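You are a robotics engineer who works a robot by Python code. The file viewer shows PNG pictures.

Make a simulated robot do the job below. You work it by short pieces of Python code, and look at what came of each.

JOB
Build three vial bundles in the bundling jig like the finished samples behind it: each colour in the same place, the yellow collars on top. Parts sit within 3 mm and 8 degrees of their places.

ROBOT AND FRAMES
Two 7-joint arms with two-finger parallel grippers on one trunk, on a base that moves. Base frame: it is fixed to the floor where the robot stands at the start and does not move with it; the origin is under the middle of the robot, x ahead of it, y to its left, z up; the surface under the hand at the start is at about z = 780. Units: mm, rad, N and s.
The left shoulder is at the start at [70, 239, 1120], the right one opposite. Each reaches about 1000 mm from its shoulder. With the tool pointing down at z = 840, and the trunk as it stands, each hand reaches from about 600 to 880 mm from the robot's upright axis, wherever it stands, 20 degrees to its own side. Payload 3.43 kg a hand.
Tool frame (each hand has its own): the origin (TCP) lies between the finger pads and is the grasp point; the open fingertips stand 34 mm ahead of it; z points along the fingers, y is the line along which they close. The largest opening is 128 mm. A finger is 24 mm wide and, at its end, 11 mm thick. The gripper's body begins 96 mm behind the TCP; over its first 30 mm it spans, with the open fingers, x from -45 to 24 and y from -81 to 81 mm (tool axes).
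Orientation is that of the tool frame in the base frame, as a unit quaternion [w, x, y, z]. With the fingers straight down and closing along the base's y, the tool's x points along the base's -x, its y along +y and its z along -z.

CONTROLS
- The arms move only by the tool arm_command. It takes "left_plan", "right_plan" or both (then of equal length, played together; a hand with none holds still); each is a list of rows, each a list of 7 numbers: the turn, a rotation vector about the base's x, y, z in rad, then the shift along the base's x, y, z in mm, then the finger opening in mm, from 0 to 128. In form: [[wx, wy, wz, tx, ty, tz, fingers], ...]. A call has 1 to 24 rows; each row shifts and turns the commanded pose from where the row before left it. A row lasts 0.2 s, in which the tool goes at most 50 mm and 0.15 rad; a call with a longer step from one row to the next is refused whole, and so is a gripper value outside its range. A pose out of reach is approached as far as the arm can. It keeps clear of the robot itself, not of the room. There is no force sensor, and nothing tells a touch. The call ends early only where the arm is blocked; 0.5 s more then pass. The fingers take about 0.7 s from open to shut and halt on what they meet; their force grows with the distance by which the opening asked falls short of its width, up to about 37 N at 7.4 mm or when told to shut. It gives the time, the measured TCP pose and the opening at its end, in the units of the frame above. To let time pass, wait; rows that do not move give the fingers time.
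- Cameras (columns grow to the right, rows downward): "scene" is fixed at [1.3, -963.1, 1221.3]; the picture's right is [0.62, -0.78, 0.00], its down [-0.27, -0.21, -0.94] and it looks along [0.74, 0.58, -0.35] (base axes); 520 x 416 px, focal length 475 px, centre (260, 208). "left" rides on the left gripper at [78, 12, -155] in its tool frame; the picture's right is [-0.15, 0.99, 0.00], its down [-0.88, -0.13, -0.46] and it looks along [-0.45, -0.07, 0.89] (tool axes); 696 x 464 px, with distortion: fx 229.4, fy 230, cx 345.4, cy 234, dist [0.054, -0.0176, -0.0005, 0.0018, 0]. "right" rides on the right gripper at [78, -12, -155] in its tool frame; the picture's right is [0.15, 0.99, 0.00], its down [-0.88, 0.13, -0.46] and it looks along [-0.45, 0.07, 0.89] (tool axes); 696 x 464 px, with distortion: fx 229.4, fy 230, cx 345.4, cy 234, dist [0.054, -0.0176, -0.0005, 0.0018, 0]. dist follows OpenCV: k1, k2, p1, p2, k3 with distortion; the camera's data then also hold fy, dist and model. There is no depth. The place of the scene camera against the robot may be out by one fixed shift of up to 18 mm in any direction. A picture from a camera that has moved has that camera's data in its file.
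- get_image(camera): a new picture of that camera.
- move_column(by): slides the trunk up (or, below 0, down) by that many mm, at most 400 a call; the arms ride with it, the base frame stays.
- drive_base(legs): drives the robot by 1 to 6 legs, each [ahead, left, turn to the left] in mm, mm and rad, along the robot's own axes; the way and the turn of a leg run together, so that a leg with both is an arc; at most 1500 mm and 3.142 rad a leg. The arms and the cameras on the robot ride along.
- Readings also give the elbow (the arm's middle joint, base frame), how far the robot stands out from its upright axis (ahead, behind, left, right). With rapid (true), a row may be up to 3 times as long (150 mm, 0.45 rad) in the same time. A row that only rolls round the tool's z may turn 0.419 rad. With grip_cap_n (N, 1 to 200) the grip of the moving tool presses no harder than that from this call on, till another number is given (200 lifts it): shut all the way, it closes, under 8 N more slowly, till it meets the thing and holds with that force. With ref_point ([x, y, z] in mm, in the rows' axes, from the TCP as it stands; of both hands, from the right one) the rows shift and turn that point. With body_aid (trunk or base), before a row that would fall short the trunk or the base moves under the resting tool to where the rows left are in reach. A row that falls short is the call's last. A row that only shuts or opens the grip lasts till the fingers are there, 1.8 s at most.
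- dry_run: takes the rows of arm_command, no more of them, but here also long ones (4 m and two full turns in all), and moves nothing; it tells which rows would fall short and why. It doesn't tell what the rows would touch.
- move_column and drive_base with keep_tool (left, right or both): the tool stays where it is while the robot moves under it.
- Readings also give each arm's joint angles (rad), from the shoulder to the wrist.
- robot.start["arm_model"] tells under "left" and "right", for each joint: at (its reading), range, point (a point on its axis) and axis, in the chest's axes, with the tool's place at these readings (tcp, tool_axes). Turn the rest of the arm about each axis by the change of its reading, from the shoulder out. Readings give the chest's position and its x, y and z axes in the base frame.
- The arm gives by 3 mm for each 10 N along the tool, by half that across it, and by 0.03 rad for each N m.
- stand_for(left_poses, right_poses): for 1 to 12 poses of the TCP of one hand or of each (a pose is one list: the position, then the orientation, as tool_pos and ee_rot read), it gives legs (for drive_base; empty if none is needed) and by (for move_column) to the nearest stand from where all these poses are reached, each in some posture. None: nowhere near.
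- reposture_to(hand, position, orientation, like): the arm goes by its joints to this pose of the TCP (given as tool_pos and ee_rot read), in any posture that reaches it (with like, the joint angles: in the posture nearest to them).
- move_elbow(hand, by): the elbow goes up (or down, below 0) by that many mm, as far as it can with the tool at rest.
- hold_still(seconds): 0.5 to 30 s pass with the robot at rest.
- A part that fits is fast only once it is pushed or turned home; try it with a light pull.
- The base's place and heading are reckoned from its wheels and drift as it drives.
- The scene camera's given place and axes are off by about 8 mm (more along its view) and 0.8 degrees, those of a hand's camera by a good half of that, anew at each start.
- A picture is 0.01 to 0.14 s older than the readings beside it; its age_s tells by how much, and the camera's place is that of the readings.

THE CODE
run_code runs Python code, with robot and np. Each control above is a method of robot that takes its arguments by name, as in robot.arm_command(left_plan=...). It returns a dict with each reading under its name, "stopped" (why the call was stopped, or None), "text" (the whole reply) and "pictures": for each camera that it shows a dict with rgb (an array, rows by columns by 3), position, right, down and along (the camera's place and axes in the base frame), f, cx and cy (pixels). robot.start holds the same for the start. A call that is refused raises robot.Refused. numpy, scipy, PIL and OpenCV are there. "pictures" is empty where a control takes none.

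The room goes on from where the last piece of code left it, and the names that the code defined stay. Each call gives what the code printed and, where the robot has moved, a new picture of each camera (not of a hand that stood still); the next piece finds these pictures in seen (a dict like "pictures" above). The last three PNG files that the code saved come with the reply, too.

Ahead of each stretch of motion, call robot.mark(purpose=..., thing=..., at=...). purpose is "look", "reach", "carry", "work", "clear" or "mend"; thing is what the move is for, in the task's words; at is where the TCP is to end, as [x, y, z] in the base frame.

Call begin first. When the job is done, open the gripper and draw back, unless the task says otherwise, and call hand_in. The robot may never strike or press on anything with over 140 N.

Request:
begin()

```text
The code runs in /workdir/runs/start0.
time: 0.0
left_tool_pos: [512.3, -99.5, 1026.6]
left_ee_rot: [-0.001, 0.0, 1.0, 0.001]
left_gripper_width: 128.2
left_joint angles: [1.705, 0.052, -1.339, 1.646, -1.417, 1.796, -1.515]
left_elbow: [495.0, 230.3, 1186.2]
right_tool_pos: [435.0, -584.2, 1070.2]
right_ee_rot: [0.0, 0.0, 1.0, 0.0]
right_gripper_width: 128.0
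right_joint angles: [0.021, 1.95, 0.119, 1.801, 1.97, -1.613, 0.257]
right_elbow: [100.0, -638.1, 1284.1]
trunk travel left (down, up): [-600.0, 340.0]
robot x, y, heading: [-0.7, 0.5, -0.003]
stands out: [583.0, 299.0, 305.0, 717.0]
chest position: [3.7, -3.0, 1119.9]
chest axes: [[1.0, 0.0, -0.0033], [0.0, 1.0, 0.0024], [0.0033, -0.0024, 1.0]]
at 0 s; pictures: scene, right, left
```

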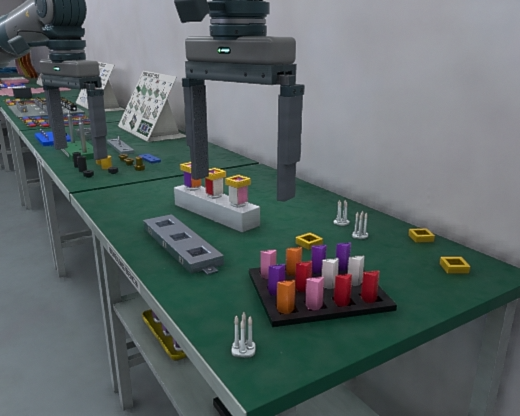

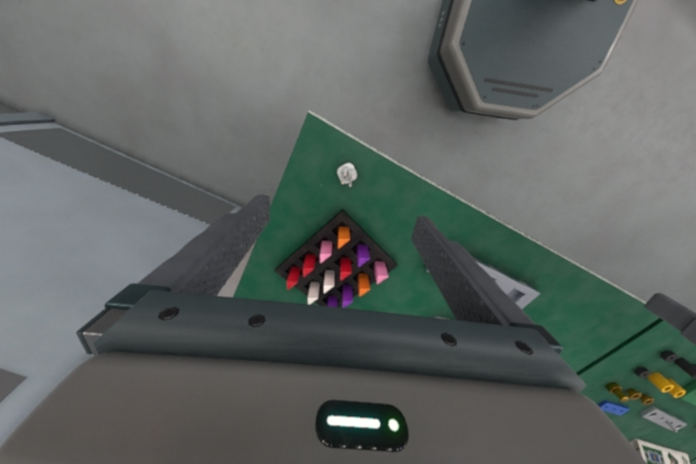

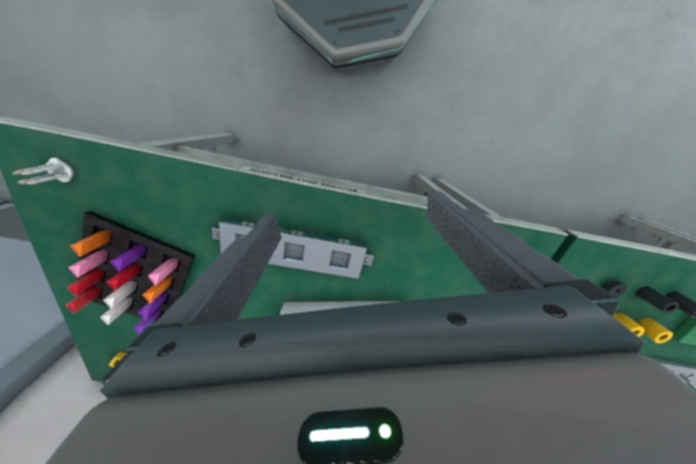

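```python
import numpy as np, cv2
from PIL import Image
print(robot.start.keys())
P=robot.start['pictures']
for k,v in P.items():
    print(k,{a:(b if a!='rgb' else b.shape) for a,b in v.items()})
def crop(pic,x0,y0,x1,y1,s,name):
    im=pic['rgb'][y0:y1,x0:x1]
    im=cv2.resize(im,None,fx=s,fy=s,interpolation=cv2.INTER_CUBIC)
    Image.fromarray(im).save(name)
crop(P['scene'],130,140,330,290,6,'a.png')
crop(P['scene'],220,180,490,370,5,'b.png')
print(robot.start['arm_model'])
```

```text
dict_keys(['stopped', 'text', 'time', 'left_tool_pos', 'left_ee_rot', 'left_gripper_width', 'left_joint angles', 'left_elbow', 'right_tool_pos', 'right_ee_rot', 'right_gripper_width', 'right_joint angles', 'right_elbow', 'trunk travel left (down, up)', 'robot x, y, heading', 'stands out', 'chest position', 'chest axes', 'pictures', 'arm_model'])
scene {'position': array([   1.3, -963.1, 1221.3]), 'right': array([ 0.6198, -0.7847,  0.    ]), 'down': array([-0.271 , -0.2141, -0.9385]), 'along': array([ 0.7364,  0.5817, -0.3454]), 'f': 475.3, 'cx': 260.0, 'cy': 208.0, 'age_s': 0.096, 'rgb': (416, 520, 3)}
right {'position': array([ 358.6, -594. , 1226.9]), 'right': array([-0.1455,  0.9893,  0.0021]), 'down': array([0.8805, 0.1285, 0.4562]), 'along': array([ 0.4511,  0.0682, -0.8899]), 'f': 229.4, 'cx': 345.4, 'cy': 234.0, 'fy': 230.0, 'dist': array([ 0.054 , -0.0176, -0.0005,  0.0018,  0.    ]), 'model': 'radial', 'age_s': 0.121, 'rgb': (464, 696, 3)}
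left {'position': array([ 435. ,  -90.4, 1182.7]), 'right': array([1.468e-01, 9.892e-01, 6.000e-04]), 'down': array([ 0.8818, -0.1311,  0.4531]), 'along': array([ 0.4482, -0.066 , -0.8915]), 'f': 229.4, 'cx': 345.4, 'cy': 234.0, 'fy': 230.0, 'dist': array([ 0.054 , -0.0176, -0.0005,  0.0018,  0.    ]), 'model': 'radial', 'age_s': 0.113, 'rgb': (464, 696, 3)}
{'left': {'at': [1.70536, 0.05219, -1.33797, 1.6455, -1.41773, 1.79647, -1.51564], 'range': [[-1.15192, 2.96706], [-0.40143, 2.56563], [-2.56563, 2.56563], [0.03491, 2.51327], [-2.86234, 2.86234], [-2.00713, 2.00713], [-3.00197, 3.00197]], 'point': [[66.3, 166.0, 0.2], [66.3, 242.1, 0.0], [193.4, 248.9, 17.6], [490.6, 232.9, 66.5], [516.9, 127.5, 96.0], [504.3, -95.0, 148.0], [504.6, -95.2, 93.0]], 'axis': [[0.0, -1.0, 0.0024], [-0.1374, 0.0024, 0.9905], [-0.9892, -0.0525, -0.1371], [0.1457, -0.2327, -0.9616], [0.0552, 0.9723, -0.227], [0.9985, -0.0553, 0.006], [-0.0058, 0.0037, 1.0]], 'slides': [False, False, False, False, False, False, False], 'tcp': [505.6, -95.9, -88.0], 'tool_axes': [[-1.0, 0.0001, -0.0058], [0.0002, 1.0, -0.0037], [0.0058, -0.0037, -1.0]]}, 'right': {'at': [0.02147, 1.94988, 0.11833, 1.80048, 1.96978, -1.61199, 0.25691], 'range': [[-1.15192, 2.96706], [-0.40143, 2.56563], [-2.56563, 2.56563], [0.03491, 2.51327], [-2.86234, 2.86234], [-2.00713, 2.00713], [-3.00197, 3.00197]], 'point': [[66.3, -160.6, 1.0], [66.3, -236.8, 1.2], [65.1, -356.0, 49.0], [94.6, -632.9, 165.0], [205.8, -634.7, 182.7], [426.9, -576.5, 193.2], [427.2, -576.8, 138.2]], 'axis': [[0.0, -1.0, 0.0024], [-0.9997, -0.0001, -0.0247], [-0.0092, -0.9281, 0.3722], [-0.1408, 0.3697, 0.9184], [0.9661, 0.2542, 0.0458], [0.2542, -0.9671, 0.0053], [0.0058, -0.0039, -1.0]], 'slides': [False, False, False, False, False, False, False], 'tcp':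 [428.3, -577.5, -42.8], 'tool_axes': [[-1.0, -0.0001, -0.0058], [-0.0001, 1.0, -0.0039], [0.0058, -0.0039, -1.0]]}}
at 0 s; pictures: a.png, b.png
```

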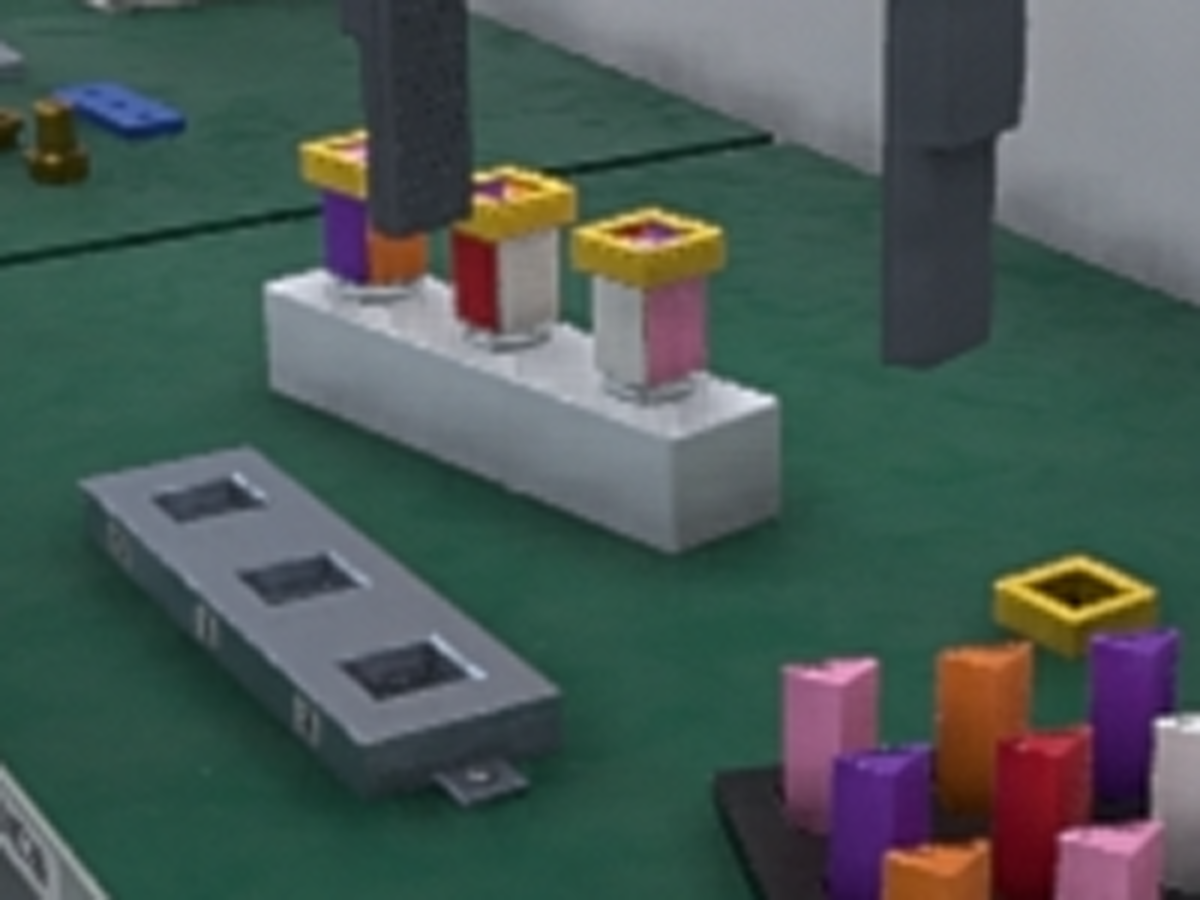

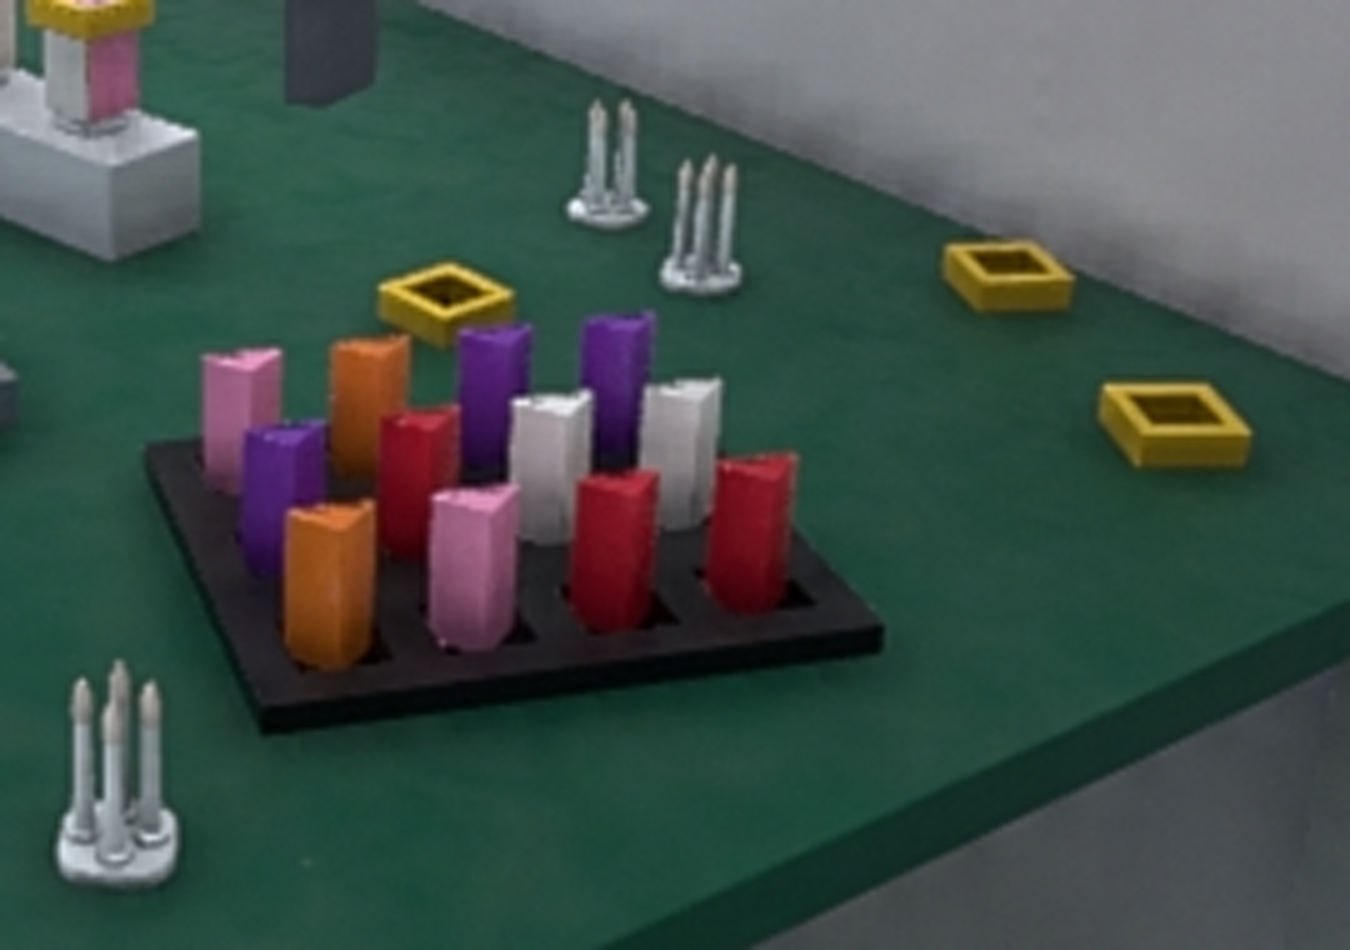

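```python
crop(P['right'],260,150,420,320,6,'a.png')
crop(P['left'],0,130,220,380,5,'b.png')
crop(P['left'],200,190,420,340,6,'c.png')
```

```text
at 0 s; pictures: a.png, b.png, c.png
```

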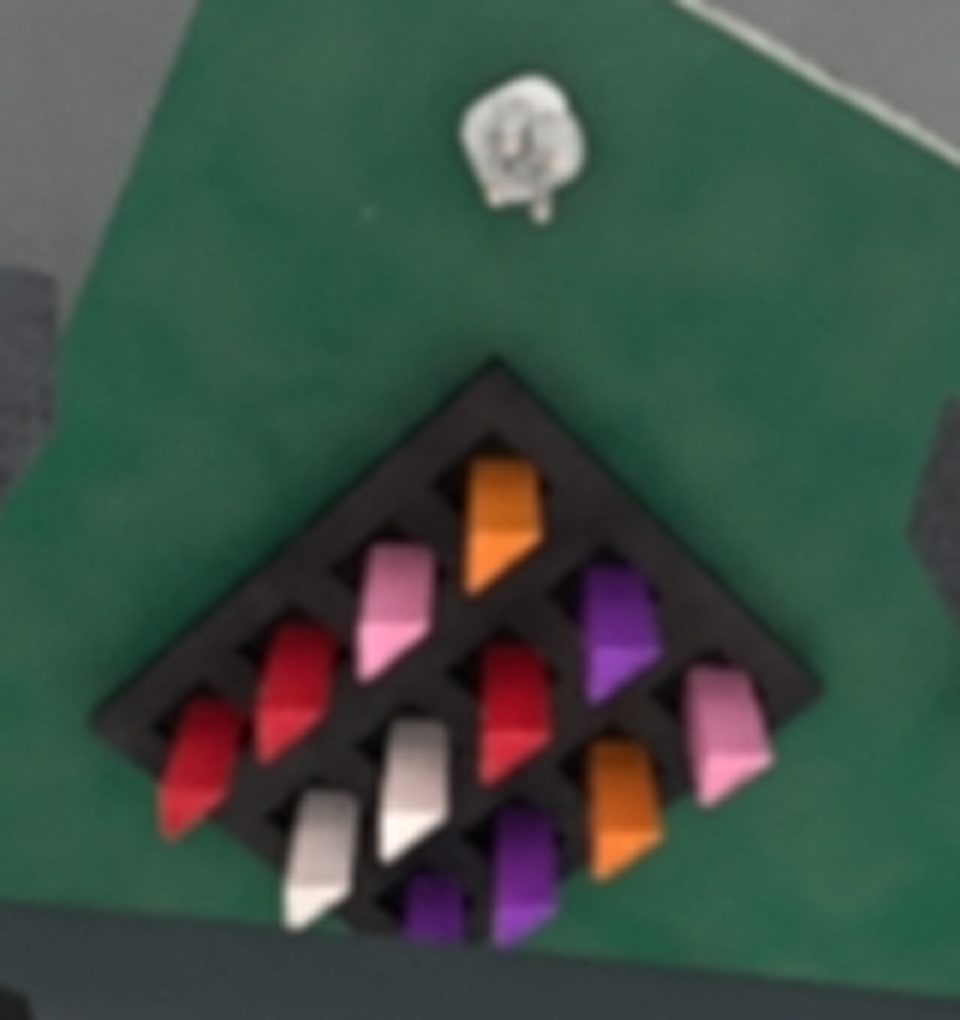

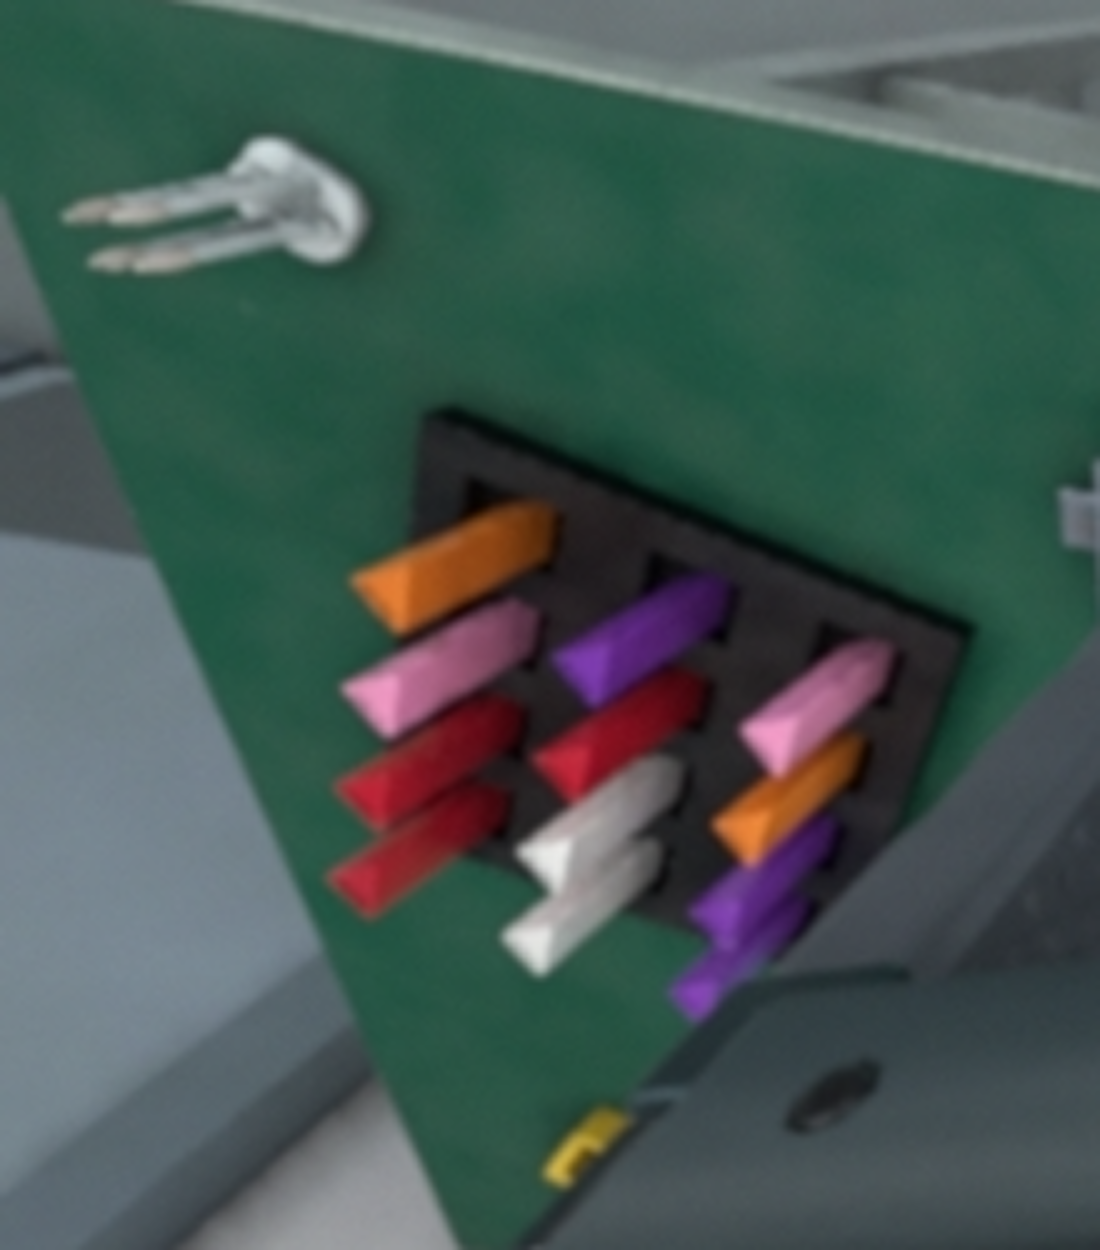

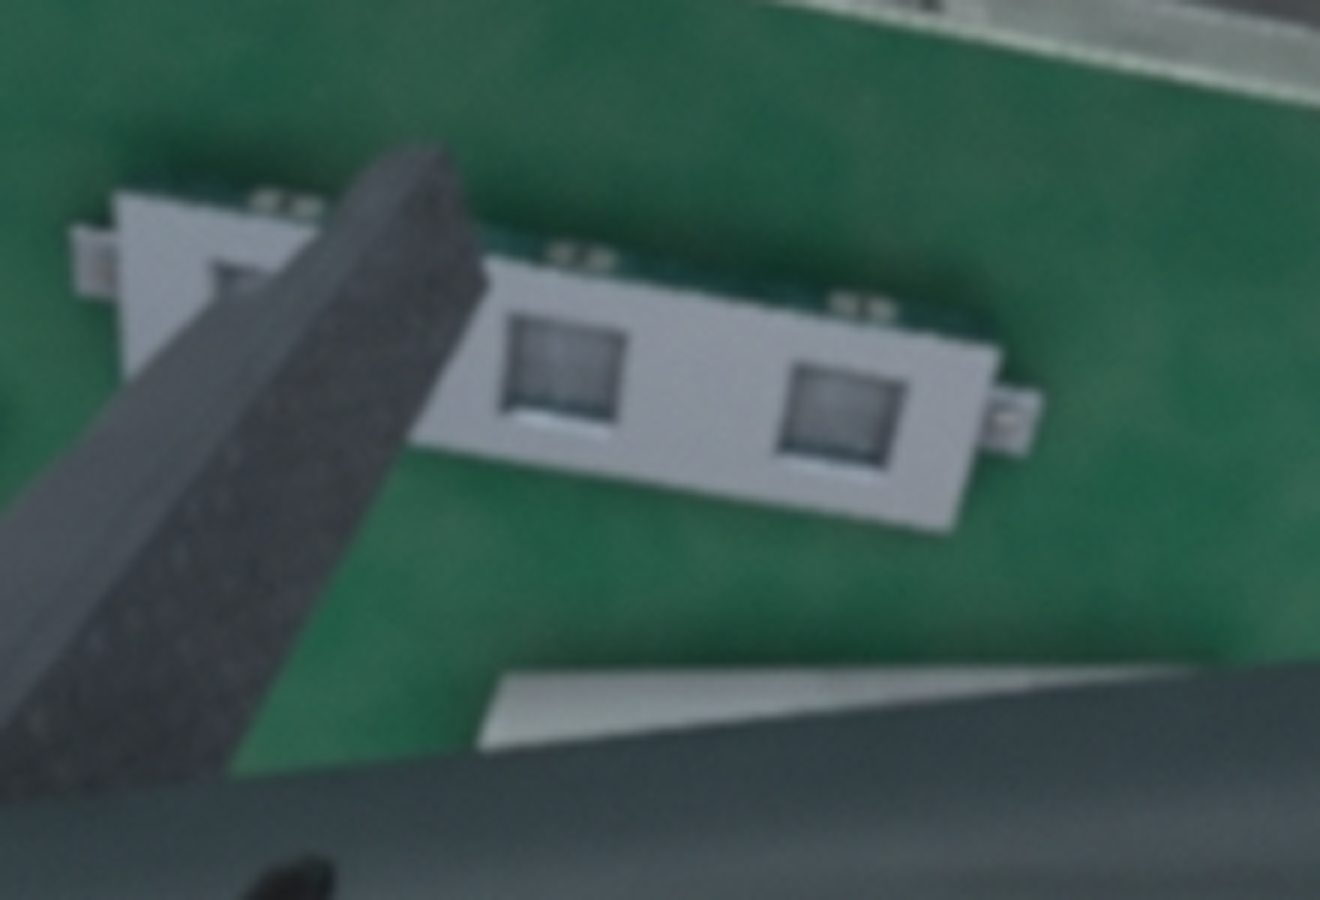

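```python
from scipy.spatial.transform import Rotation as Rot
from scipy.optimize import least_squares
def KD(p):
    K=np.array([[p['f'],0,p['cx']],[0,p.get('fy',p['f']),p['cy']],[0,0,1.]])
    D=np.array(p.get('dist',np.zeros(5)),float)
    return K,D
def Rc(p):
    R=np.stack([p['right'],p['down'],p['along']],1).astype(float)
    u,s,vt=np.linalg.svd(R); return u@vt
def ray(p,uv):
    K,D=KD(p)
    uv=np.array(uv,float).reshape(-1,1,2)
    n=cv2.undistortPointsIter(uv,K,D,None,None,(cv2.TERM_CRITERIA_COUNT|cv2.TERM_CRITERIA_EPS,50,1e-9)).reshape(-1,2)
    d=np.c_[n,np.ones(len(n))]@Rc(p).T
    return d/np.linalg.norm(d,axis=1,keepdims=True)
def onz(p,uv,z):
    d=ray(p,uv); o=np.array(p['position'],float)
    r=o+d*((z-o[2])/d[:,2:3])
    return r[0] if np.ndim(uv)==1 else r
def proj(p,X):
    K,D=KD(p); X1=np.array(X,float).reshape(-1,3)
    c=(X1-p['position'])@Rc(p)
    x=c[:,0]/c[:,2];y=c[:,1]/c[:,2];r2=x*x+y*y
    k=1+D[0]*r2+D[1]*r2*r2+D[4]*r2**3
    xd=x*k+2*D[2]*x*y+D[3]*(r2+2*x*x); yd=y*k+D[2]*(r2+2*y*y)+2*D[3]*x*y
    uv=np.c_[K[0,0]*xd+K[0,2],K[1,1]*yd+K[1,2]]
    return uv[0] if np.ndim(X)==1 else uv
def tri(obs):
    A=np.zeros((3,3));b=np.zeros(3)
    for p,uv in obs:
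        d=ray(p,uv)[0];M=np.eye(3)-np.outer(d,d);A+=M;b+=M@p['position']
    X=np.linalg.solve(A,b)
    return X,[np.round(proj(p,X)-np.array(uv),1) for p,uv in obs]
def cp(x0,y0,s,x,y): return (x0+(x+.5)/s-.5,y0+(y+.5)/s-.5)
np.set_printoptions(precision=2,suppress=True,linewidth=160)
S,L,R_=P['scene'],P['left'],P['right']
# tray corners (top)
print('tray c',tri([(S,cp(220,180,5,262,708)),(L,cp(0,130,5,425,415)),(R_,cp(260,150,6,497,358))]))
print('tray c2',tri([(S,cp(220,180,5,146,443)),(L,cp(0,130,5,968,635)),(R_,cp(260,150,6,822,688))]))
print('tray c3',tri([(S,cp(220,180,5,884,626)),(R_,cp(260,150,6,92,720))]))
print('orange apex',tri([(S,cp(220,180,5,327,527)),(L,cp(0,130,5,408,570)),(R_,cp(260,150,6,468,537))]))
print('orange c',tri([(S,cp(220,180,5,285,510)),(L,cp(0,130,5,400,635)),(R_,cp(260,150,6,545,532))]))
print('orange c',tri([(S,cp(220,180,5,373,501)),(L,cp(0,130,5,350,580)),(R_,cp(260,150,6,470,597))]))
print('jig c',tri([(S,cp(130,140,6,358,745)),(L,cp(200,190,6,113,192))]))
print('jig c',tri([(S,cp(130,140,6,80,484)),(L,cp(200,190,6,1001,347))]))
print('jig c',tri([(S,cp(130,140,6,248,447)),(L,cp(200,190,6,952,531))]))
print('base',tri([(S,cp(220,180,5,118,850)),(L,cp(0,130,5,295,200)),(R_,cp(260,150,6,523,138))]))
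for n,uv,z in [('base2',(608,210),785),('base3',(701,275),785),('col1',(447,290),792),('col2',(1008,260),792),('col3',(1175,407),792)]:
    print(n,onz(S,cp(220,180,5,*uv),z))
for uv in [(678,552),(778,515),(270,390)]:
    print('stand',onz(S,cp(130,140,6,*uv),780))
```

```text
tray c (array([ 524.48, -574.36,  788.29]), [array([0. , 0.1]), array([0.1, 0.8]), array([ 0.2, -0.7])])
tray c2 (array([ 641.03, -430.44,  787.3 ]), [array([0.2, 1. ]), array([-0.7,  1. ]), array([ 0.9, -0.1])])
tray c3 (array([ 697.74, -709.39,  786.31]), [array([-0.,  0.]), array([-0.,  0.])])
orange apex (array([ 568.6 , -571.46,  830.26]), [array([2. , 1.8]), array([-2.6,  2.7]), array([ 3.2, -1.6])])
orange c (array([ 569.28, -554.55,  840.63]), [array([ 2.4, -3.7]), array([ 2.4, -8.1]), array([-1.1,  3.2])])
orange c (array([ 574.43, -576.79,  842.96]), [array([-2.3, -0.3]), array([0.6, 7.9]), array([-0.4, -6.1])])
jig c (array([ 568.33, -340.45,  800.36]), [array([ 0.3, -0.2]), array([ 0.1, -0.4])])
jig c (array([662.02, -82.64, 798.64]), [array([ 0.3, -0.2]), array([ 0.1, -0.4])])
jig c (array([ 730.16, -106.9 ,  800.45]), [array([ 0.4, -0.4]), array([ 0.2, -0.7])])
base (array([ 450.75, -576.78,  779.82]), [array([ 0.3, -0.8]), array([1.2, 1.4]), array([ 0.1, -1.8])])
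base2 [ 979.52 -445.59  785.  ]
base3 [ 934.88 -519.07  785.  ]
col1 [ 834.18 -444.88  792.  ]
col2 [1023.36 -629.14  792.  ]
col3 [ 917.08 -737.45  792.  ]
stand [ 789.75 -287.74  780.  ]
stand [ 844.37 -294.83  780.  ]
stand [818.37 -19.27 780.  ]
at 0 s; pictures: none, as the robot has not moved
```

```python
def ortho(p,z,xr,yr,res):
    xs=np.arange(xr[1],xr[0],-res); ys=np.arange(yr[1],yr[0],-res)
    X,Y=np.meshgrid(xs,ys,indexing='ij')
    pts=np.c_[X.ravel(),Y.ravel(),np.full(X.size,z)]
    uv=proj(p,pts).astype(np.float32)
    c=(pts-p['position'])@Rc(p)
    bad=(c[:,2]<=1)|(np.hypot(c[:,0],c[:,1])/np.maximum(c[:,2],1e-6)>1.9)
    uv[bad]=-10
    return cv2.remap(p['rgb'],uv[:,0].reshape(X.shape),uv[:,1].reshape(X.shape),cv2.INTER_CUBIC)
def grid(im,xr,yr,res,step=100):
    im=im.copy()
    for x in np.arange(np.ceil(xr[0]/step)*step,xr[1],step):
        r=int(round((xr[1]-x)/res)); cv2.line(im,(0,r),(im.shape[1],r),(255,255,0),1); cv2.putText(im,str(int(x)),(2,r-2),0,0.4,(255,255,255),1)
    for y in np.arange(np.ceil(yr[0]/step)*step,yr[1],step):
        c=int(round((yr[1]-y)/res)); cv2.line(im,(c,0),(c,im.shape[0]),(255,255,0),1); cv2.putText(im,str(int(y)),(c+2,12),0,0.4,(255,255,255),1)
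    return im
xr,yr=(200,1300),(-1000,300)
Image.fromarray(grid(ortho(S,780,xr,yr,1.3),xr,yr,1.3)).save('a.png')
xr,yr=(-400,900),(-1000,500)
Image.fromarray(grid(ortho(R_,0,xr,yr,1.5),xr,yr,1.5)).save('b.png')
Image.fromarray(grid(ortho(L,0,xr,yr,1.5),xr,yr,1.5)).save('c.png')
print(onz(R_,(309,112),780),onz(R_,(645,303),780),onz(L,(0,120),780),onz(L,(568,232),780),onz(R_,(240,285),780))
```

```text
[ 364.   -655.07  780.  ] [667.84 197.17 780.  ] [ 364.48 -620.42  780.  ] [695.34 296.33 780.  ] [ 760.22 -793.94  780.  ]
at 0 s; pictures: a.png, b.png, c.png
```

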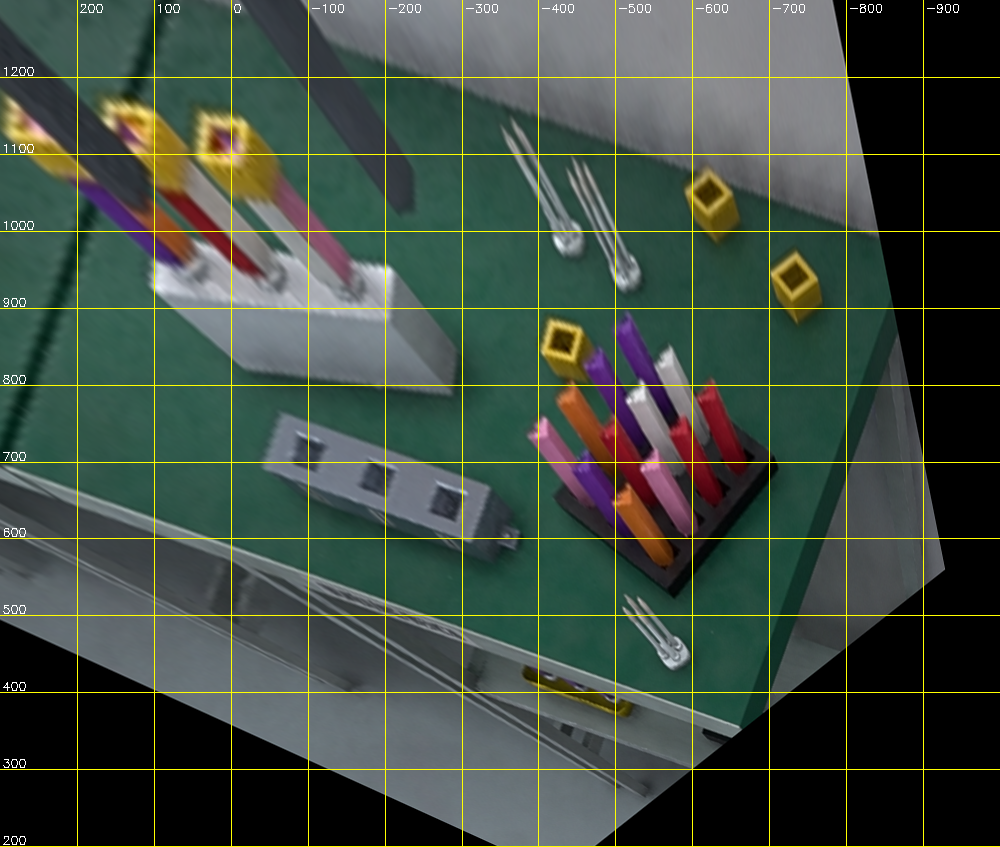

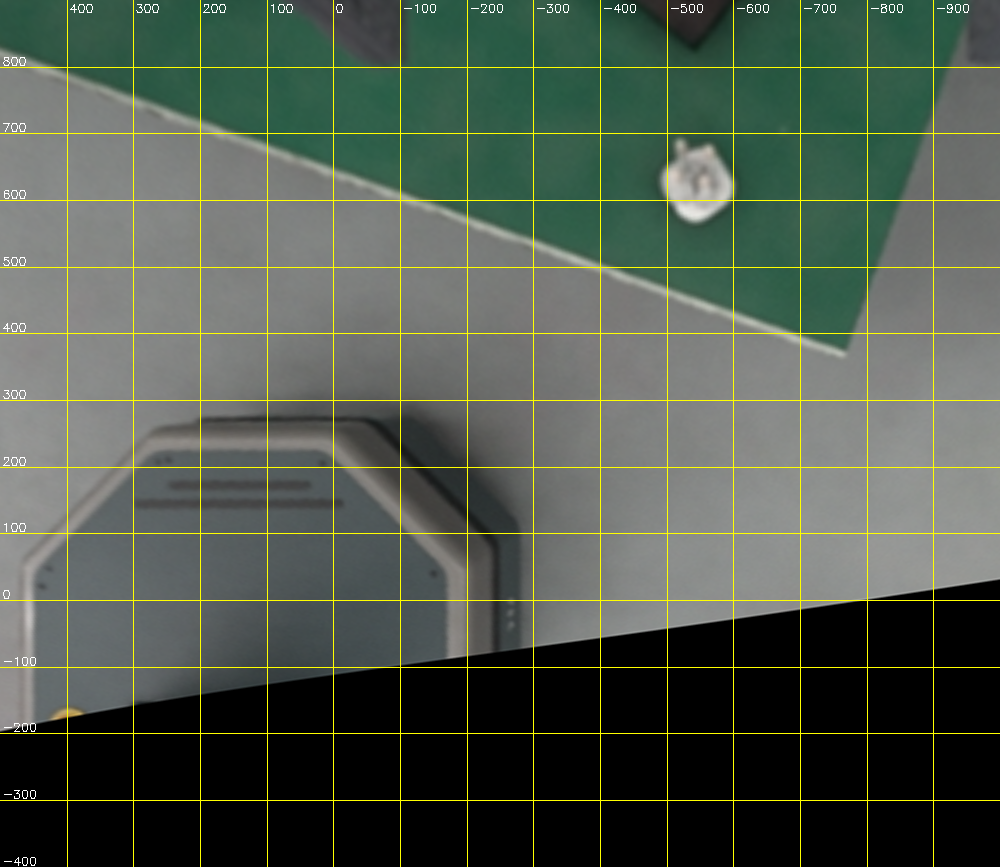

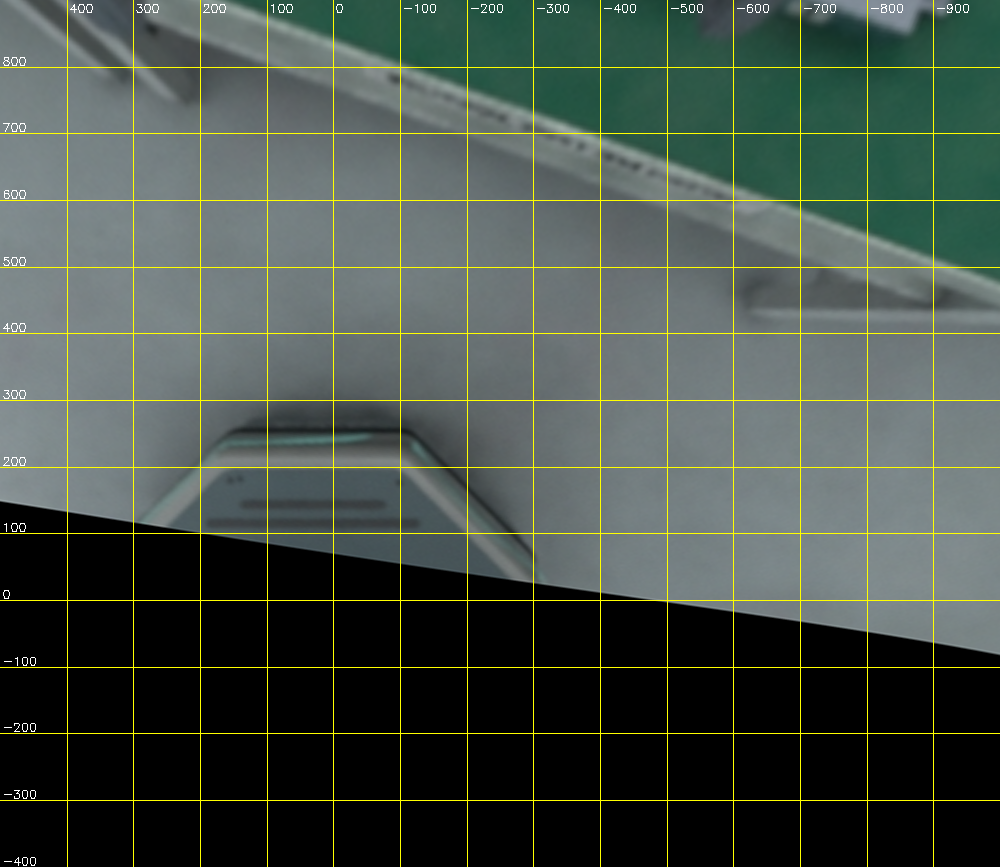

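```python
AM=robot.start['arm_model']
def fk_chest(hand,q):
    m=AM[hand]; R=np.eye(3); t=np.zeros(3); pts=[]
    for i in range(7):
        a=np.array(m['axis'][i]); a=a/np.linalg.norm(a); p=np.array(m['point'][i])
        pts.append(R@p+t)
        Ri=Rot.from_rotvec(a*(q[i]-m['at'][i])).as_matrix()
        t=R@(p-Ri@p)+t; R=R@Ri
    return R@np.array(m['tcp'])+t, R@np.array(m['tool_axes']).T, pts
def Rtool(yaw,tilt=0.):
    # fingers down, yaw (deg) about z; tilt>0 leans fingers forward (away from camera side)
    return Rot.from_euler('z',yaw,degrees=True).as_matrix()@Rot.from_euler('y',-tilt,degrees=True).as_matrix()@np.diag([-1.,1,-1])
def quat(R):
    q=Rot.from_matrix(R).as_quat(); return [q[3],q[0],q[1],q[2]]
def Rq(q): return Rot.from_quat([q[1],q[2],q[3],q[0]]).as_matrix()
def ik(hand,p,R,q0,stance=(0,0,0,1120)):
    Rb=Rot.from_euler('z',stance[2],degrees=True).as_matrix()
    pc=Rb.T@(np.array(p)-np.array([stance[0],stance[1],stance[3]])); Rcx=Rb.T@R
    lo,hi=np.array(AM[hand]['range']).T
    q0=np.clip(q0,lo+0.051,hi-0.051)
    def f(q):
        a,b,_=fk_chest(hand,q)
        return np.r_[a-pc,200*Rot.from_matrix(b@Rcx.T).as_rotvec(),0.5*(q-q0)]
    r=least_squares(f,q0,bounds=(lo+0.05,hi-0.05))
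    return r.x,np.linalg.norm(r.fun[:6])
def pose(p,yaw,tilt=0): return list(map(float,p))+list(map(float,quat(Rtool(yaw,tilt))))
pk=[np.array([649,-224.])+k*90*np.array([0.342,0.94]) for k in (1,0,-1)]
allp=[pose([451,-577,820],-20),pose([980,-446,820],-20),pose([935,-519,820],-20),pose([834,-445,816],-20),pose([1023,-629,816],-20),pose([917,-737,816],-20),
 pose([*pk[0],880],-20),pose([*pk[0],880],70),pose([*pk[0],880],-110),pose([*pk[2],880],70),pose([570,-570,865],-38),pose([570,-570,865],142)]
try:
    r=robot.stand_for(right_poses=allp); print(r['text'])
except Exception as e: print(e)
try:
    r=robot.stand_for(right_poses=allp[:4]+allp[6:]); print(r['text'])
except Exception as e: print(e)
q0=np.array(robot.start['right_joint angles'])
for st in [(0,0,0,1120),(170,-110,-19.6,1120),(190,-70,-19.6,1120),(190,-70,0,1120),(150,-180,0,1120),(150,-180,10,1120)]:
    print(st)
    for ps in allp:
        q,e=ik('right',ps[:3],Rq(ps[3:]),q0,st); print('  ',np.round(ps[:3]),q,round(e,1))
```

```text
legs: [[525.0, -150.0, 0.0]]
by: 300.0
legs: [[375.0, 0.0, 0.0]]
by: -300.0
(0, 0, 0, 1120)
   [ 451. -577.  820.] [-0.55  1.85  0.12  1.85  1.7  -1.08  0.69] 0.0
   [ 980. -446.  820.] [-1.1   2.52  0.44  1.21  2.25 -0.48  0.55] 210.9
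   [ 935. -519.  820.] [-1.1   2.52  0.33  1.14  2.38 -0.52  0.39] 177.8
   [ 834. -445.  816.] [-1.1   2.52  0.4   1.26  2.29 -0.64  0.53] 107.4
   [1023. -629.  816.] [-1.1   2.52  0.22  1.04  2.5  -0.41  0.24] 258.6
   [ 917. -737.  816.] [-1.1   2.51  0.    0.98  2.78 -0.46 -0.02] 208.5
   [ 680. -139.  880.] [-1.1   2.52  0.88  1.79  1.85 -0.84  1.33] 83.9
   [ 680. -139.  880.] [-1.1   2.52  0.88  1.79  1.85 -0.84 -0.24] 83.9
   [ 680. -139.  880.] [-1.1   2.52  0.88  1.79  1.85 -0.84  2.9 ] 83.9
   [ 618. -309.  880.] [-1.02  2.49  0.65  1.71  2.   -1.   -0.5 ] 0.0
   [ 570. -570.  865.] [-0.84  2.19  0.28  1.51  2.1  -1.    0.8 ] 0.0
   [ 570. -570.  865.] [-0.93  2.08  0.51  1.51  1.93 -1.14 -2.27] 0.0
(170, -110, -19.6, 1120)
   [ 451. -577.  820.] [-0.89  2.19  0.44  2.31  1.5  -0.92  1.17] 0.0
   [ 980. -446.  820.] [-1.1   2.52  0.79  1.7   1.8  -0.46  0.94] 255.7
   [ 935. -519.  820.] [-1.1   2.52  0.74  1.64  1.87 -0.51  0.82] 204.5
   [ 834. -445.  816.] [-1.1   2.52  0.77  1.81  1.79 -0.58  1.01] 158.2
   [1023. -629.  816.] [-1.1   2.52  0.67  1.47  1.95 -0.44  0.63] 256.4
   [ 917. -737.  816.] [-1.1   2.52  0.54  1.36  2.11 -0.53  0.41] 175.6
   [ 680. -139.  880.] [-1.1   2.52  1.06  2.28  1.63 -0.57  1.6 ] 218.3
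   [ 680. -139.  880.] [-1.1   2.52  1.06  2.28  1.63 -0.57  0.03] 218.3
   [ 680. -139.  880.] [-1.1   2.52  1.05  2.23  1.8  -0.56  2.95] 219.6
   [ 618. -309.  880.] [-1.1   2.52  1.01  2.23  1.68 -0.84 -0.07] 88.9
   [ 570. -570.  865.] [-0.87  2.52  0.44  2.02  1.93 -0.79  1.23] 0.0
   [ 570. -570.  865.] [-0.98  2.37  0.66  2.02  1.79 -0.99 -1.83] 0.0
(190, -70, -19.6, 1120)
   [ 451. -577.  820.] [-0.8   2.08  0.35  2.28  1.51 -0.96  1.02] 0.0
   [ 980. -446.  820.] [-1.1   2.52  0.76  1.66  1.83 -0.48  0.88] 230.3
   [ 935. -519.  820.] [-1.1   2.52  0.71  1.6   1.91 -0.54  0.75] 182.2
   [ 834. -445.  816.] [-1.1   2.52  0.74  1.77  1.82 -0.62  0.94] 132.8
   [1023. -629.  816.] [-1.1   2.52  0.63  1.43  2.   -0.46  0.56] 239.0
   [ 917. -737.  816.] [-1.1   2.52  0.49  1.31  2.18 -0.55  0.32] 164.8
   [ 680. -139.  880.] [-1.1   2.52  1.05  2.28  1.64 -0.63  1.59] 184.2
   [ 680. -139.  880.] [-1.1   2.52  1.05  2.28  1.64 -0.63  0.02] 184.2
   [ 680. -139.  880.] [-1.1   2.52  1.04  2.23  1.79 -0.62  2.95] 185.5
   [ 618. -309.  880.] [-1.1   2.52  0.99  2.23  1.69 -0.92 -0.09] 59.1
   [ 570. -570.  865.] [-0.84  2.42  0.4   2.01  1.9  -0.83  1.15] 0.0
   [ 570. -570.  865.] [-0.94  2.29  0.6   2.01  1.79 -1.   -1.93] 0.0
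(190, -70, 0, 1120)
   [ 451. -577.  820.] [ 0.22  2.03 -0.89  2.43  1.4  -0.83  1.01] 0.0
   [ 980. -446.  820.] [-1.1   2.52  0.5   1.38  2.17 -0.7   0.71] 83.8
   [ 935. -519.  820.] [-1.1   2.52  0.38  1.3   2.32 -0.77  0.53] 47.3
   [ 834. -445.  816.] [-1.1   2.52  0.48  1.54  2.12 -0.86  0.84] 0.0
   [1023. -629.  816.] [-1.1   2.52  0.22  1.13  2.52 -0.63  0.26] 110.7
   [ 917. -737.  816.] [-1.1   2.47  0.    1.04  2.77 -0.73 -0.04] 66.1
   [ 680. -139.  880.] [-1.1   2.52  1.    2.22  1.69 -0.9   1.81] 67.6
   [ 680. -139.  880.] [-1.1   2.52  1.    2.22  1.69 -0.9   0.24] 67.6
   [ 680. -139.  880.] [-1.1   2.52  0.94  2.08  1.98 -0.86  2.95] 83.3
   [ 618. -309.  880.] [-0.86  2.46  0.61  2.36  1.68 -0.88  0.16] 0.0
   [ 570. -570.  865.] [-0.    1.77 -0.23  2.21  1.6  -1.27  1.27] 0.0
   [ 570. -570.  865.] [-0.26  1.45  0.29  2.21  1.49 -1.67 -1.88] 0.0
(150, -180, 0, 1120)
   [ 451. -577.  820.] [-0.08  1.22  0.05  2.46  1.42 -1.84  1.21] 23.6
   [ 980. -446.  820.] [-1.1   2.52  0.63  1.5   2.01 -0.61  0.94] 135.2
   [ 935. -519.  820.] [-1.1   2.52  0.55  1.44  2.1  -0.69  0.81] 87.7
   [ 834. -445.  816.] [-1.1   2.52  0.64  1.67  1.94 -0.76  1.1 ] 53.0
   [1023. -629.  816.] [-1.1   2.52  0.41  1.24  2.29 -0.59  0.53] 134.1
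   [ 917. -737.  816.] [-1.1   2.52  0.19  1.14  2.56 -0.71  0.23] 67.2
   [ 680. -139.  880.] [-1.1   2.52  1.02  2.19  1.68 -0.7   1.81] 148.6
   [ 680. -139.  880.] [-1.1   2.52  1.02  2.19  1.68 -0.7   0.24] 148.6
   [ 680. -139.  880.] [-1.1   2.52  0.97  2.08  1.99 -0.66  2.95] 155.7
   [ 618. -309.  880.] [-1.1   2.52  0.98  2.24  1.69 -1.01  0.26] 27.0
   [ 570. -570.  865.] [-0.66  2.1   0.31  2.29  1.65 -1.    1.61] 0.0
   [ 570. -570.  865.] [-0.68  2.06  0.36  2.29  1.63 -1.04 -1.53] 0.0
(150, -180, 10, 1120)
   [ 451. -577.  820.] [ 0.25  1.96 -0.88  2.46  1.52 -0.9   1.16] 37.7
   [ 980. -446.  820.] [-1.1   2.52  0.46  1.35  2.22 -0.73  0.82] 67.6
   [ 935. -519.  820.] [-1.1   2.52  0.33  1.28  2.37 -0.81  0.64] 27.5
   [ 834. -445.  816.] [-1.06  2.52  0.42  1.6   2.13 -0.81  1.02] 0.0
   [1023. -629.  816.] [-1.1   2.52  0.13  1.1   2.64 -0.68  0.32] 82.2
   [ 917. -737.  816.] [-1.1   2.4   0.    1.03  2.75 -0.83  0.08] 31.3
   [ 680. -139.  880.] [-1.1   2.52  0.99  2.15  1.71 -0.85  1.91] 85.8
   [ 680. -139.  880.] [-1.1   2.52  0.99  2.15  1.71 -0.85  0.34] 85.8
   [ 680. -139.  880.] [-1.1   2.52  0.91  1.99  2.08 -0.79  2.95] 104.2
   [ 618. -309.  880.] [-0.93  2.52  0.71  2.32  1.69 -0.92  0.38] 0.0
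   [ 570. -570.  865.] [ 0.04  1.78 -0.27  2.38  1.56 -1.26  1.61] 0.0
   [ 570. -570.  865.] [-0.29  1.41  0.32  2.38  1.49 -1.7  -1.55] 0.0
at 0 s; pictures: scene
```

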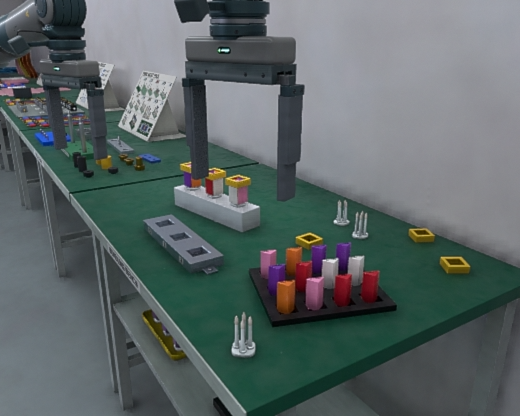

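```python
qL=np.array(robot.start['left_joint angles'])
qN=qL*np.array([1,1,-1,1,-1,-1,-1])
print(fk_chest('right',qN)[0],fk_chest('right',qN)[1].round(2))
for st in [(0,0,0,1120),(170,-110,-19.6,1120),(170,-110,-19.6,1250),(190,-70,0,1120),(130,-250,-19.6,1120),(130,-250,0,1120)]:
    print(st)
    for ps in allp:
        q,e=ik('right',ps[:3],Rq(ps[3:]),qN,st); 
        print('  ',np.round(ps[:3]),q,round(e,1), 'elbow',fk_chest('right',q)[2][3].round())
```

```text
[ 482.15 -520.27  357.11] [[-0.98 -0.2   0.06]
 [ 0.21 -0.88  0.42]
 [-0.03  0.42  0.91]]
(0, 0, 0, 1120)
   [ 451. -577.  820.] [ 0.2   1.1   0.08  1.85  1.18 -1.96  0.58] 0.0 elbow [ 136. -620. -179.]
   [ 980. -446.  820.] [ 1.4   0.26 -0.55  0.17  0.57 -1.14  0.18] 114.4 elbow [ 483. -332.  -42.]
   [ 935. -519.  820.] [ 1.4   0.35 -0.52  0.17  0.55 -1.2   0.09] 97.9 elbow [ 473. -369.  -40.]
   [ 834. -445.  816.] [ 1.4   0.29 -0.31  0.17  0.36 -1.5   0.12] 19.9 elbow [ 479. -349.  -37.]
   [1023. -629.  816.] [ 1.35  0.4  -0.12  0.17  0.19 -0.93 -0.02] 184.1 elbow [ 461. -399.  -52.]
   [ 917. -737.  816.] [ 1.35  0.56 -0.37  0.17  0.45 -1.03 -0.13] 149.6 elbow [ 434. -453.  -48.]
   [ 680. -139.  880.] [ 1.22  0.37 -0.98  1.44  1.17 -1.96  1.24] 0.0 elbow [ 458. -367. -119.]
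   [ 680. -139.  880.] [ 1.22  0.37 -0.98  1.44  1.17 -1.96 -0.33] 0.0 elbow [ 458. -367. -119.]
   [ 680. -139.  880.] [ 1.22  0.37 -0.98  1.44  1.17 -1.96  2.81] 0.0 elbow [ 458. -367. -119.]
   [ 618. -309.  880.] [ 1.12  0.75 -0.89  1.71  1.28 -1.96 -0.43] 0.0 elbow [ 374. -510. -122.]
   [ 570. -570.  865.] [ 0.81  1.04 -0.45  1.51  1.16 -1.96  0.85] 0.0 elbow [ 253. -599. -134.]
   [ 570. -570.  865.] [ 2.91  0.93  2.52  1.96  2.81 -0.18  2.95] 152.3 elbow [ 145. -592.  230.]
(170, -110, -19.6, 1120)
   [ 451. -577.  820.] [ 0.58  1.01 -0.54  2.31  1.3  -1.96  1.  ] 0.0 elbow [ 223. -592. -183.]
   [ 980. -446.  820.] [ 1.42 -0.18 -0.72  0.17  0.67 -1.4   0.3 ] 43.5 elbow [ 483. -138.  -36.]
   [ 935. -519.  820.] [ 1.41 -0.1  -0.47  0.17  0.45 -1.49  0.19] 21.9 elbow [ 490. -179.  -35.]
   [ 834. -445.  816.] [ 1.09  0.09 -0.68  1.09  0.69 -1.96  0.6 ] 0.0 elbow [ 459. -254. -172.]
   [1023. -629.  816.] [ 1.42  0.02 -0.93  0.17  0.89 -1.18  0.13] 97.2 elbow [ 493. -221.  -42.]
   [ 917. -737.  816.] [ 1.42  0.17 -0.73  0.17  0.74 -1.33 -0.05] 58.3 elbow [ 491. -289.  -39.]
   [ 680. -139.  880.] [ 1.25 -0.08 -1.22  1.66  1.26 -1.96  1.62] 0.0 elbow [ 473. -173. -122.]
   [ 680. -139.  880.] [ 1.25 -0.08 -1.22  1.66  1.26 -1.96  0.05] 0.0 elbow [ 473. -173. -122.]
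   [ 680. -139.  880.] [ 1.2  -0.08 -1.15  1.58  1.23 -1.96  2.95] 37.6 elbow [ 468. -172. -138.]
   [ 618. -309.  880.] [ 1.23  0.34 -1.17  2.02  1.39 -1.96  0.02] 0.0 elbow [ 461. -351. -125.]
   [ 570. -570.  865.] [ 1.01  0.86 -0.86  2.02  1.35 -1.96  1.31] 0.0 elbow [ 331. -544. -139.]
   [ 570. -570.  865.] [2.92 0.97 2.52 2.46 2.6  0.22 2.95] 215.6 elbow [ 141. -601.  216.]
(170, -110, -19.6, 1250)
   [ 451. -577.  820.] [ 0.19  0.77 -0.32  2.18  0.87 -1.96  0.69] 0.0 elbow [ 157. -528. -301.]
   [ 980. -446.  820.] [ 1.25 -0.18 -0.66  0.17  0.57 -1.19  0.3 ] 58.1 elbow [ 471. -141. -105.]
   [ 935. -519.  820.] [ 1.25 -0.1  -0.46  0.17  0.41 -1.27  0.18] 36.4 elbow [ 478. -181. -106.]
   [ 834. -445.  816.] [ 0.92 -0.02 -0.49  0.92  0.38 -1.77  0.41] 0.0 elbow [ 424. -214. -235.]
   [1023. -629.  816.] [ 1.23 -0.02 -0.17  0.17  0.15 -1.02  0.06] 113.6 elbow [ 481. -221. -108.]
   [ 917. -737.  816.] [ 1.24  0.14 -0.33  0.17  0.36 -1.14 -0.08] 73.6 elbow [ 479. -287. -108.]
   [ 680. -139.  880.] [ 0.93 -0.09 -1.17  1.59  0.89 -1.96  1.42] 0.0 elbow [ 414. -168. -242.]
   [ 680. -139.  880.] [ 0.95 -0.08 -1.19  1.59  0.91 -1.94 -0.14] 0.0 elbow [ 418. -171. -236.]
   [ 680. -139.  880.] [ 0.91 -0.09 -1.15  1.59  0.87 -1.96  2.95] 4.8 elbow [ 411. -168. -246.]
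   [ 618. -309.  880.] [ 0.9   0.32 -1.12  1.96  1.02 -1.96 -0.18] 0.0 elbow [ 401. -344. -245.]
   [ 570. -570.  865.] [ 0.61  0.71 -0.61  1.94  0.98 -1.96  1.09] 0.0 elbow [ 283. -501. -259.]
   [ 570. -570.  865.] [ 1.17 -0.15  2.52  0.08  2.81 -1.96  2.95] 297.1 elbow [ 450. -192. -187.]
(190, -70, 0, 1120)
   [ 451. -577.  820.] [-0.62  1.    0.78  2.43  1.32 -1.96  0.78] 0.0 elbow [ -38. -610. -183.]
   [ 980. -446.  820.] [ 1.17  0.28 -0.25  0.72  0.36 -1.86  0.3 ] 0.0 elbow [ 460. -347. -131.]
   [ 935. -519.  820.] [ 1.06  0.44 -0.26  0.93  0.47 -1.95  0.28] 0.0 elbow [ 424. -411. -162.]
   [ 834. -445.  816.] [ 0.92  0.71 -0.66  1.54  1.05 -1.96  0.85] 0.0 elbow [ 351. -502. -180.]
   [1023. -629.  816.] [ 1.4   0.44 -0.65  0.17  0.7  -1.39  0.02] 43.5 elbow [ 461. -403.  -38.]
   [ 917. -737.  816.] [ 1.37  0.59 -0.21  0.17  0.31 -1.51 -0.2 ] 15.4 elbow [ 425. -470.  -37.]
   [ 680. -139.  880.] [ 1.21  0.41 -1.15  2.06  1.4  -1.96  1.9 ] 0.0 elbow [ 450. -382. -126.]
   [ 680. -139.  880.] [ 1.21  0.41 -1.15  2.06  1.4  -1.96  0.32] 0.0 elbow [ 450. -382. -126.]
   [ 680. -139.  880.] [ 1.03  0.44 -0.92  1.98  1.32 -1.96  2.95] 77.9 elbow [ 419. -397. -185.]
   [ 618. -309.  880.] [ 1.06  0.85 -0.95  2.36  1.49 -1.96  0.17] 0.0 elbow [ 341. -541. -128.]
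   [ 570. -570.  865.] [-0.01  1.21  0.23  2.21  1.4  -1.96  1.23] 0.0 elbow [  98. -641. -141.]
   [ 570. -570.  865.] [ 2.77  0.69  2.48  2.23  2.81 -0.18  2.95] 73.7 elbow [ 206. -525.  288.]
(130, -250, -19.6, 1120)
   [ 451. -577.  820.] [ 0.93  0.75 -1.    2.38  1.31 -1.96  1.46] 0.0 elbow [ 343. -509. -183.]
   [ 980. -446.  820.] [ 1.42 -0.34 -0.87  0.17  0.79 -1.3   0.48] 67.6 elbow [461. -71. -37.]
   [ 935. -519.  820.] [ 1.41 -0.27 -0.62  0.17  0.57 -1.43  0.37] 37.2 elbow [ 473. -105.  -35.]
   [ 834. -445.  816.] [ 1.12 -0.24 -0.54  0.84  0.41 -1.91  0.6 ] 0.0 elbow [ 450. -120. -152.]
   [1023. -629.  816.] [ 1.43 -0.13 -1.06  0.17  1.   -1.15  0.29] 102.5 elbow [ 485. -153.  -42.]
   [ 917. -737.  816.] [ 1.42  0.   -0.8   0.17  0.78 -1.36  0.13] 48.7 elbow [ 494. -215.  -38.]
   [ 680. -139.  880.] [ 1.56 -0.35 -1.57  1.25  1.56 -1.54  1.61] 6.5 elbow [457. -59.  -3.]
   [ 680. -139.  880.] [ 1.56 -0.35 -1.57  1.25  1.56 -1.54  0.04] 6.4 elbow [457. -59.  -3.]
   [ 680. -139.  880.] [ 1.31 -0.35 -1.26  1.23  1.25 -1.79  2.95] 34.5 elbow [447. -60. -90.]
   [ 618. -309.  880.] [ 1.25  0.   -1.22  1.77  1.31 -1.96  0.1 ] 0.0 elbow [ 477. -208. -123.]
   [ 570. -570.  865.] [ 1.14  0.59 -1.05  2.04  1.35 -1.96  1.64] 0.0 elbow [ 412. -450. -139.]
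   [ 570. -570.  865.] [ 1.14  0.59 -1.05  2.04  1.35 -1.96 -1.5 ] 0.0 elbow [ 412. -450. -139.]
(130, -250, 0, 1120)
   [ 451. -577.  820.] [ 0.44  1.07 -0.45  2.46  1.44 -1.96  1.46] 32.4 elbow [ 186. -606. -184.]
   [ 980. -446.  820.] [ 1.41 -0.03 -0.32  0.17  0.31 -1.53  0.43] 12.8 elbow [ 494. -215.  -35.]
   [ 935. -519.  820.] [ 1.19  0.13 -0.28  0.69  0.32 -1.85  0.43] 0.0 elbow [ 473. -284. -128.]
   [ 834. -445.  816.] [ 1.06  0.36 -0.79  1.34  0.93 -1.96  1.  ] 0.0 elbow [ 435. -368. -177.]
   [1023. -629.  816.] [ 1.42  0.22 -0.73  0.17  0.75 -1.37  0.25] 48.3 elbow [ 488. -309.  -38.]
   [ 917. -737.  816.] [ 1.33  0.35 -0.11  0.31  0.19 -1.65  0.05] 0.0 elbow [ 466. -381.  -63.]
   [ 680. -139.  880.] [ 1.25 -0.02 -1.16  1.55  1.22 -1.96  1.78] 0.0 elbow [ 477. -198. -120.]
   [ 680. -139.  880.] [ 1.25 -0.02 -1.16  1.55  1.22 -1.96  0.21] 0.0 elbow [ 477. -198. -120.]
   [ 680. -139.  880.] [ 1.18 -0.05 -1.03  1.41  1.14 -1.96  2.95] 62.1 elbow [ 468. -187. -144.]
   [ 618. -309.  880.] [ 1.22  0.39 -1.15  2.06  1.4  -1.96  0.34] 0.0 elbow [ 454. -372. -126.]
   [ 570. -570.  865.] [ 0.86  1.   -0.74  2.29  1.43 -1.96  1.77] 0.0 elbow [ 271. -586. -142.]
   [ 570. -570.  865.] [ 0.86  1.   -0.74  2.29  1.43 -1.96 -1.37] 0.0 elbow [ 271. -586. -142.]
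at 0 s; pictures: none, as the robot has not moved
```

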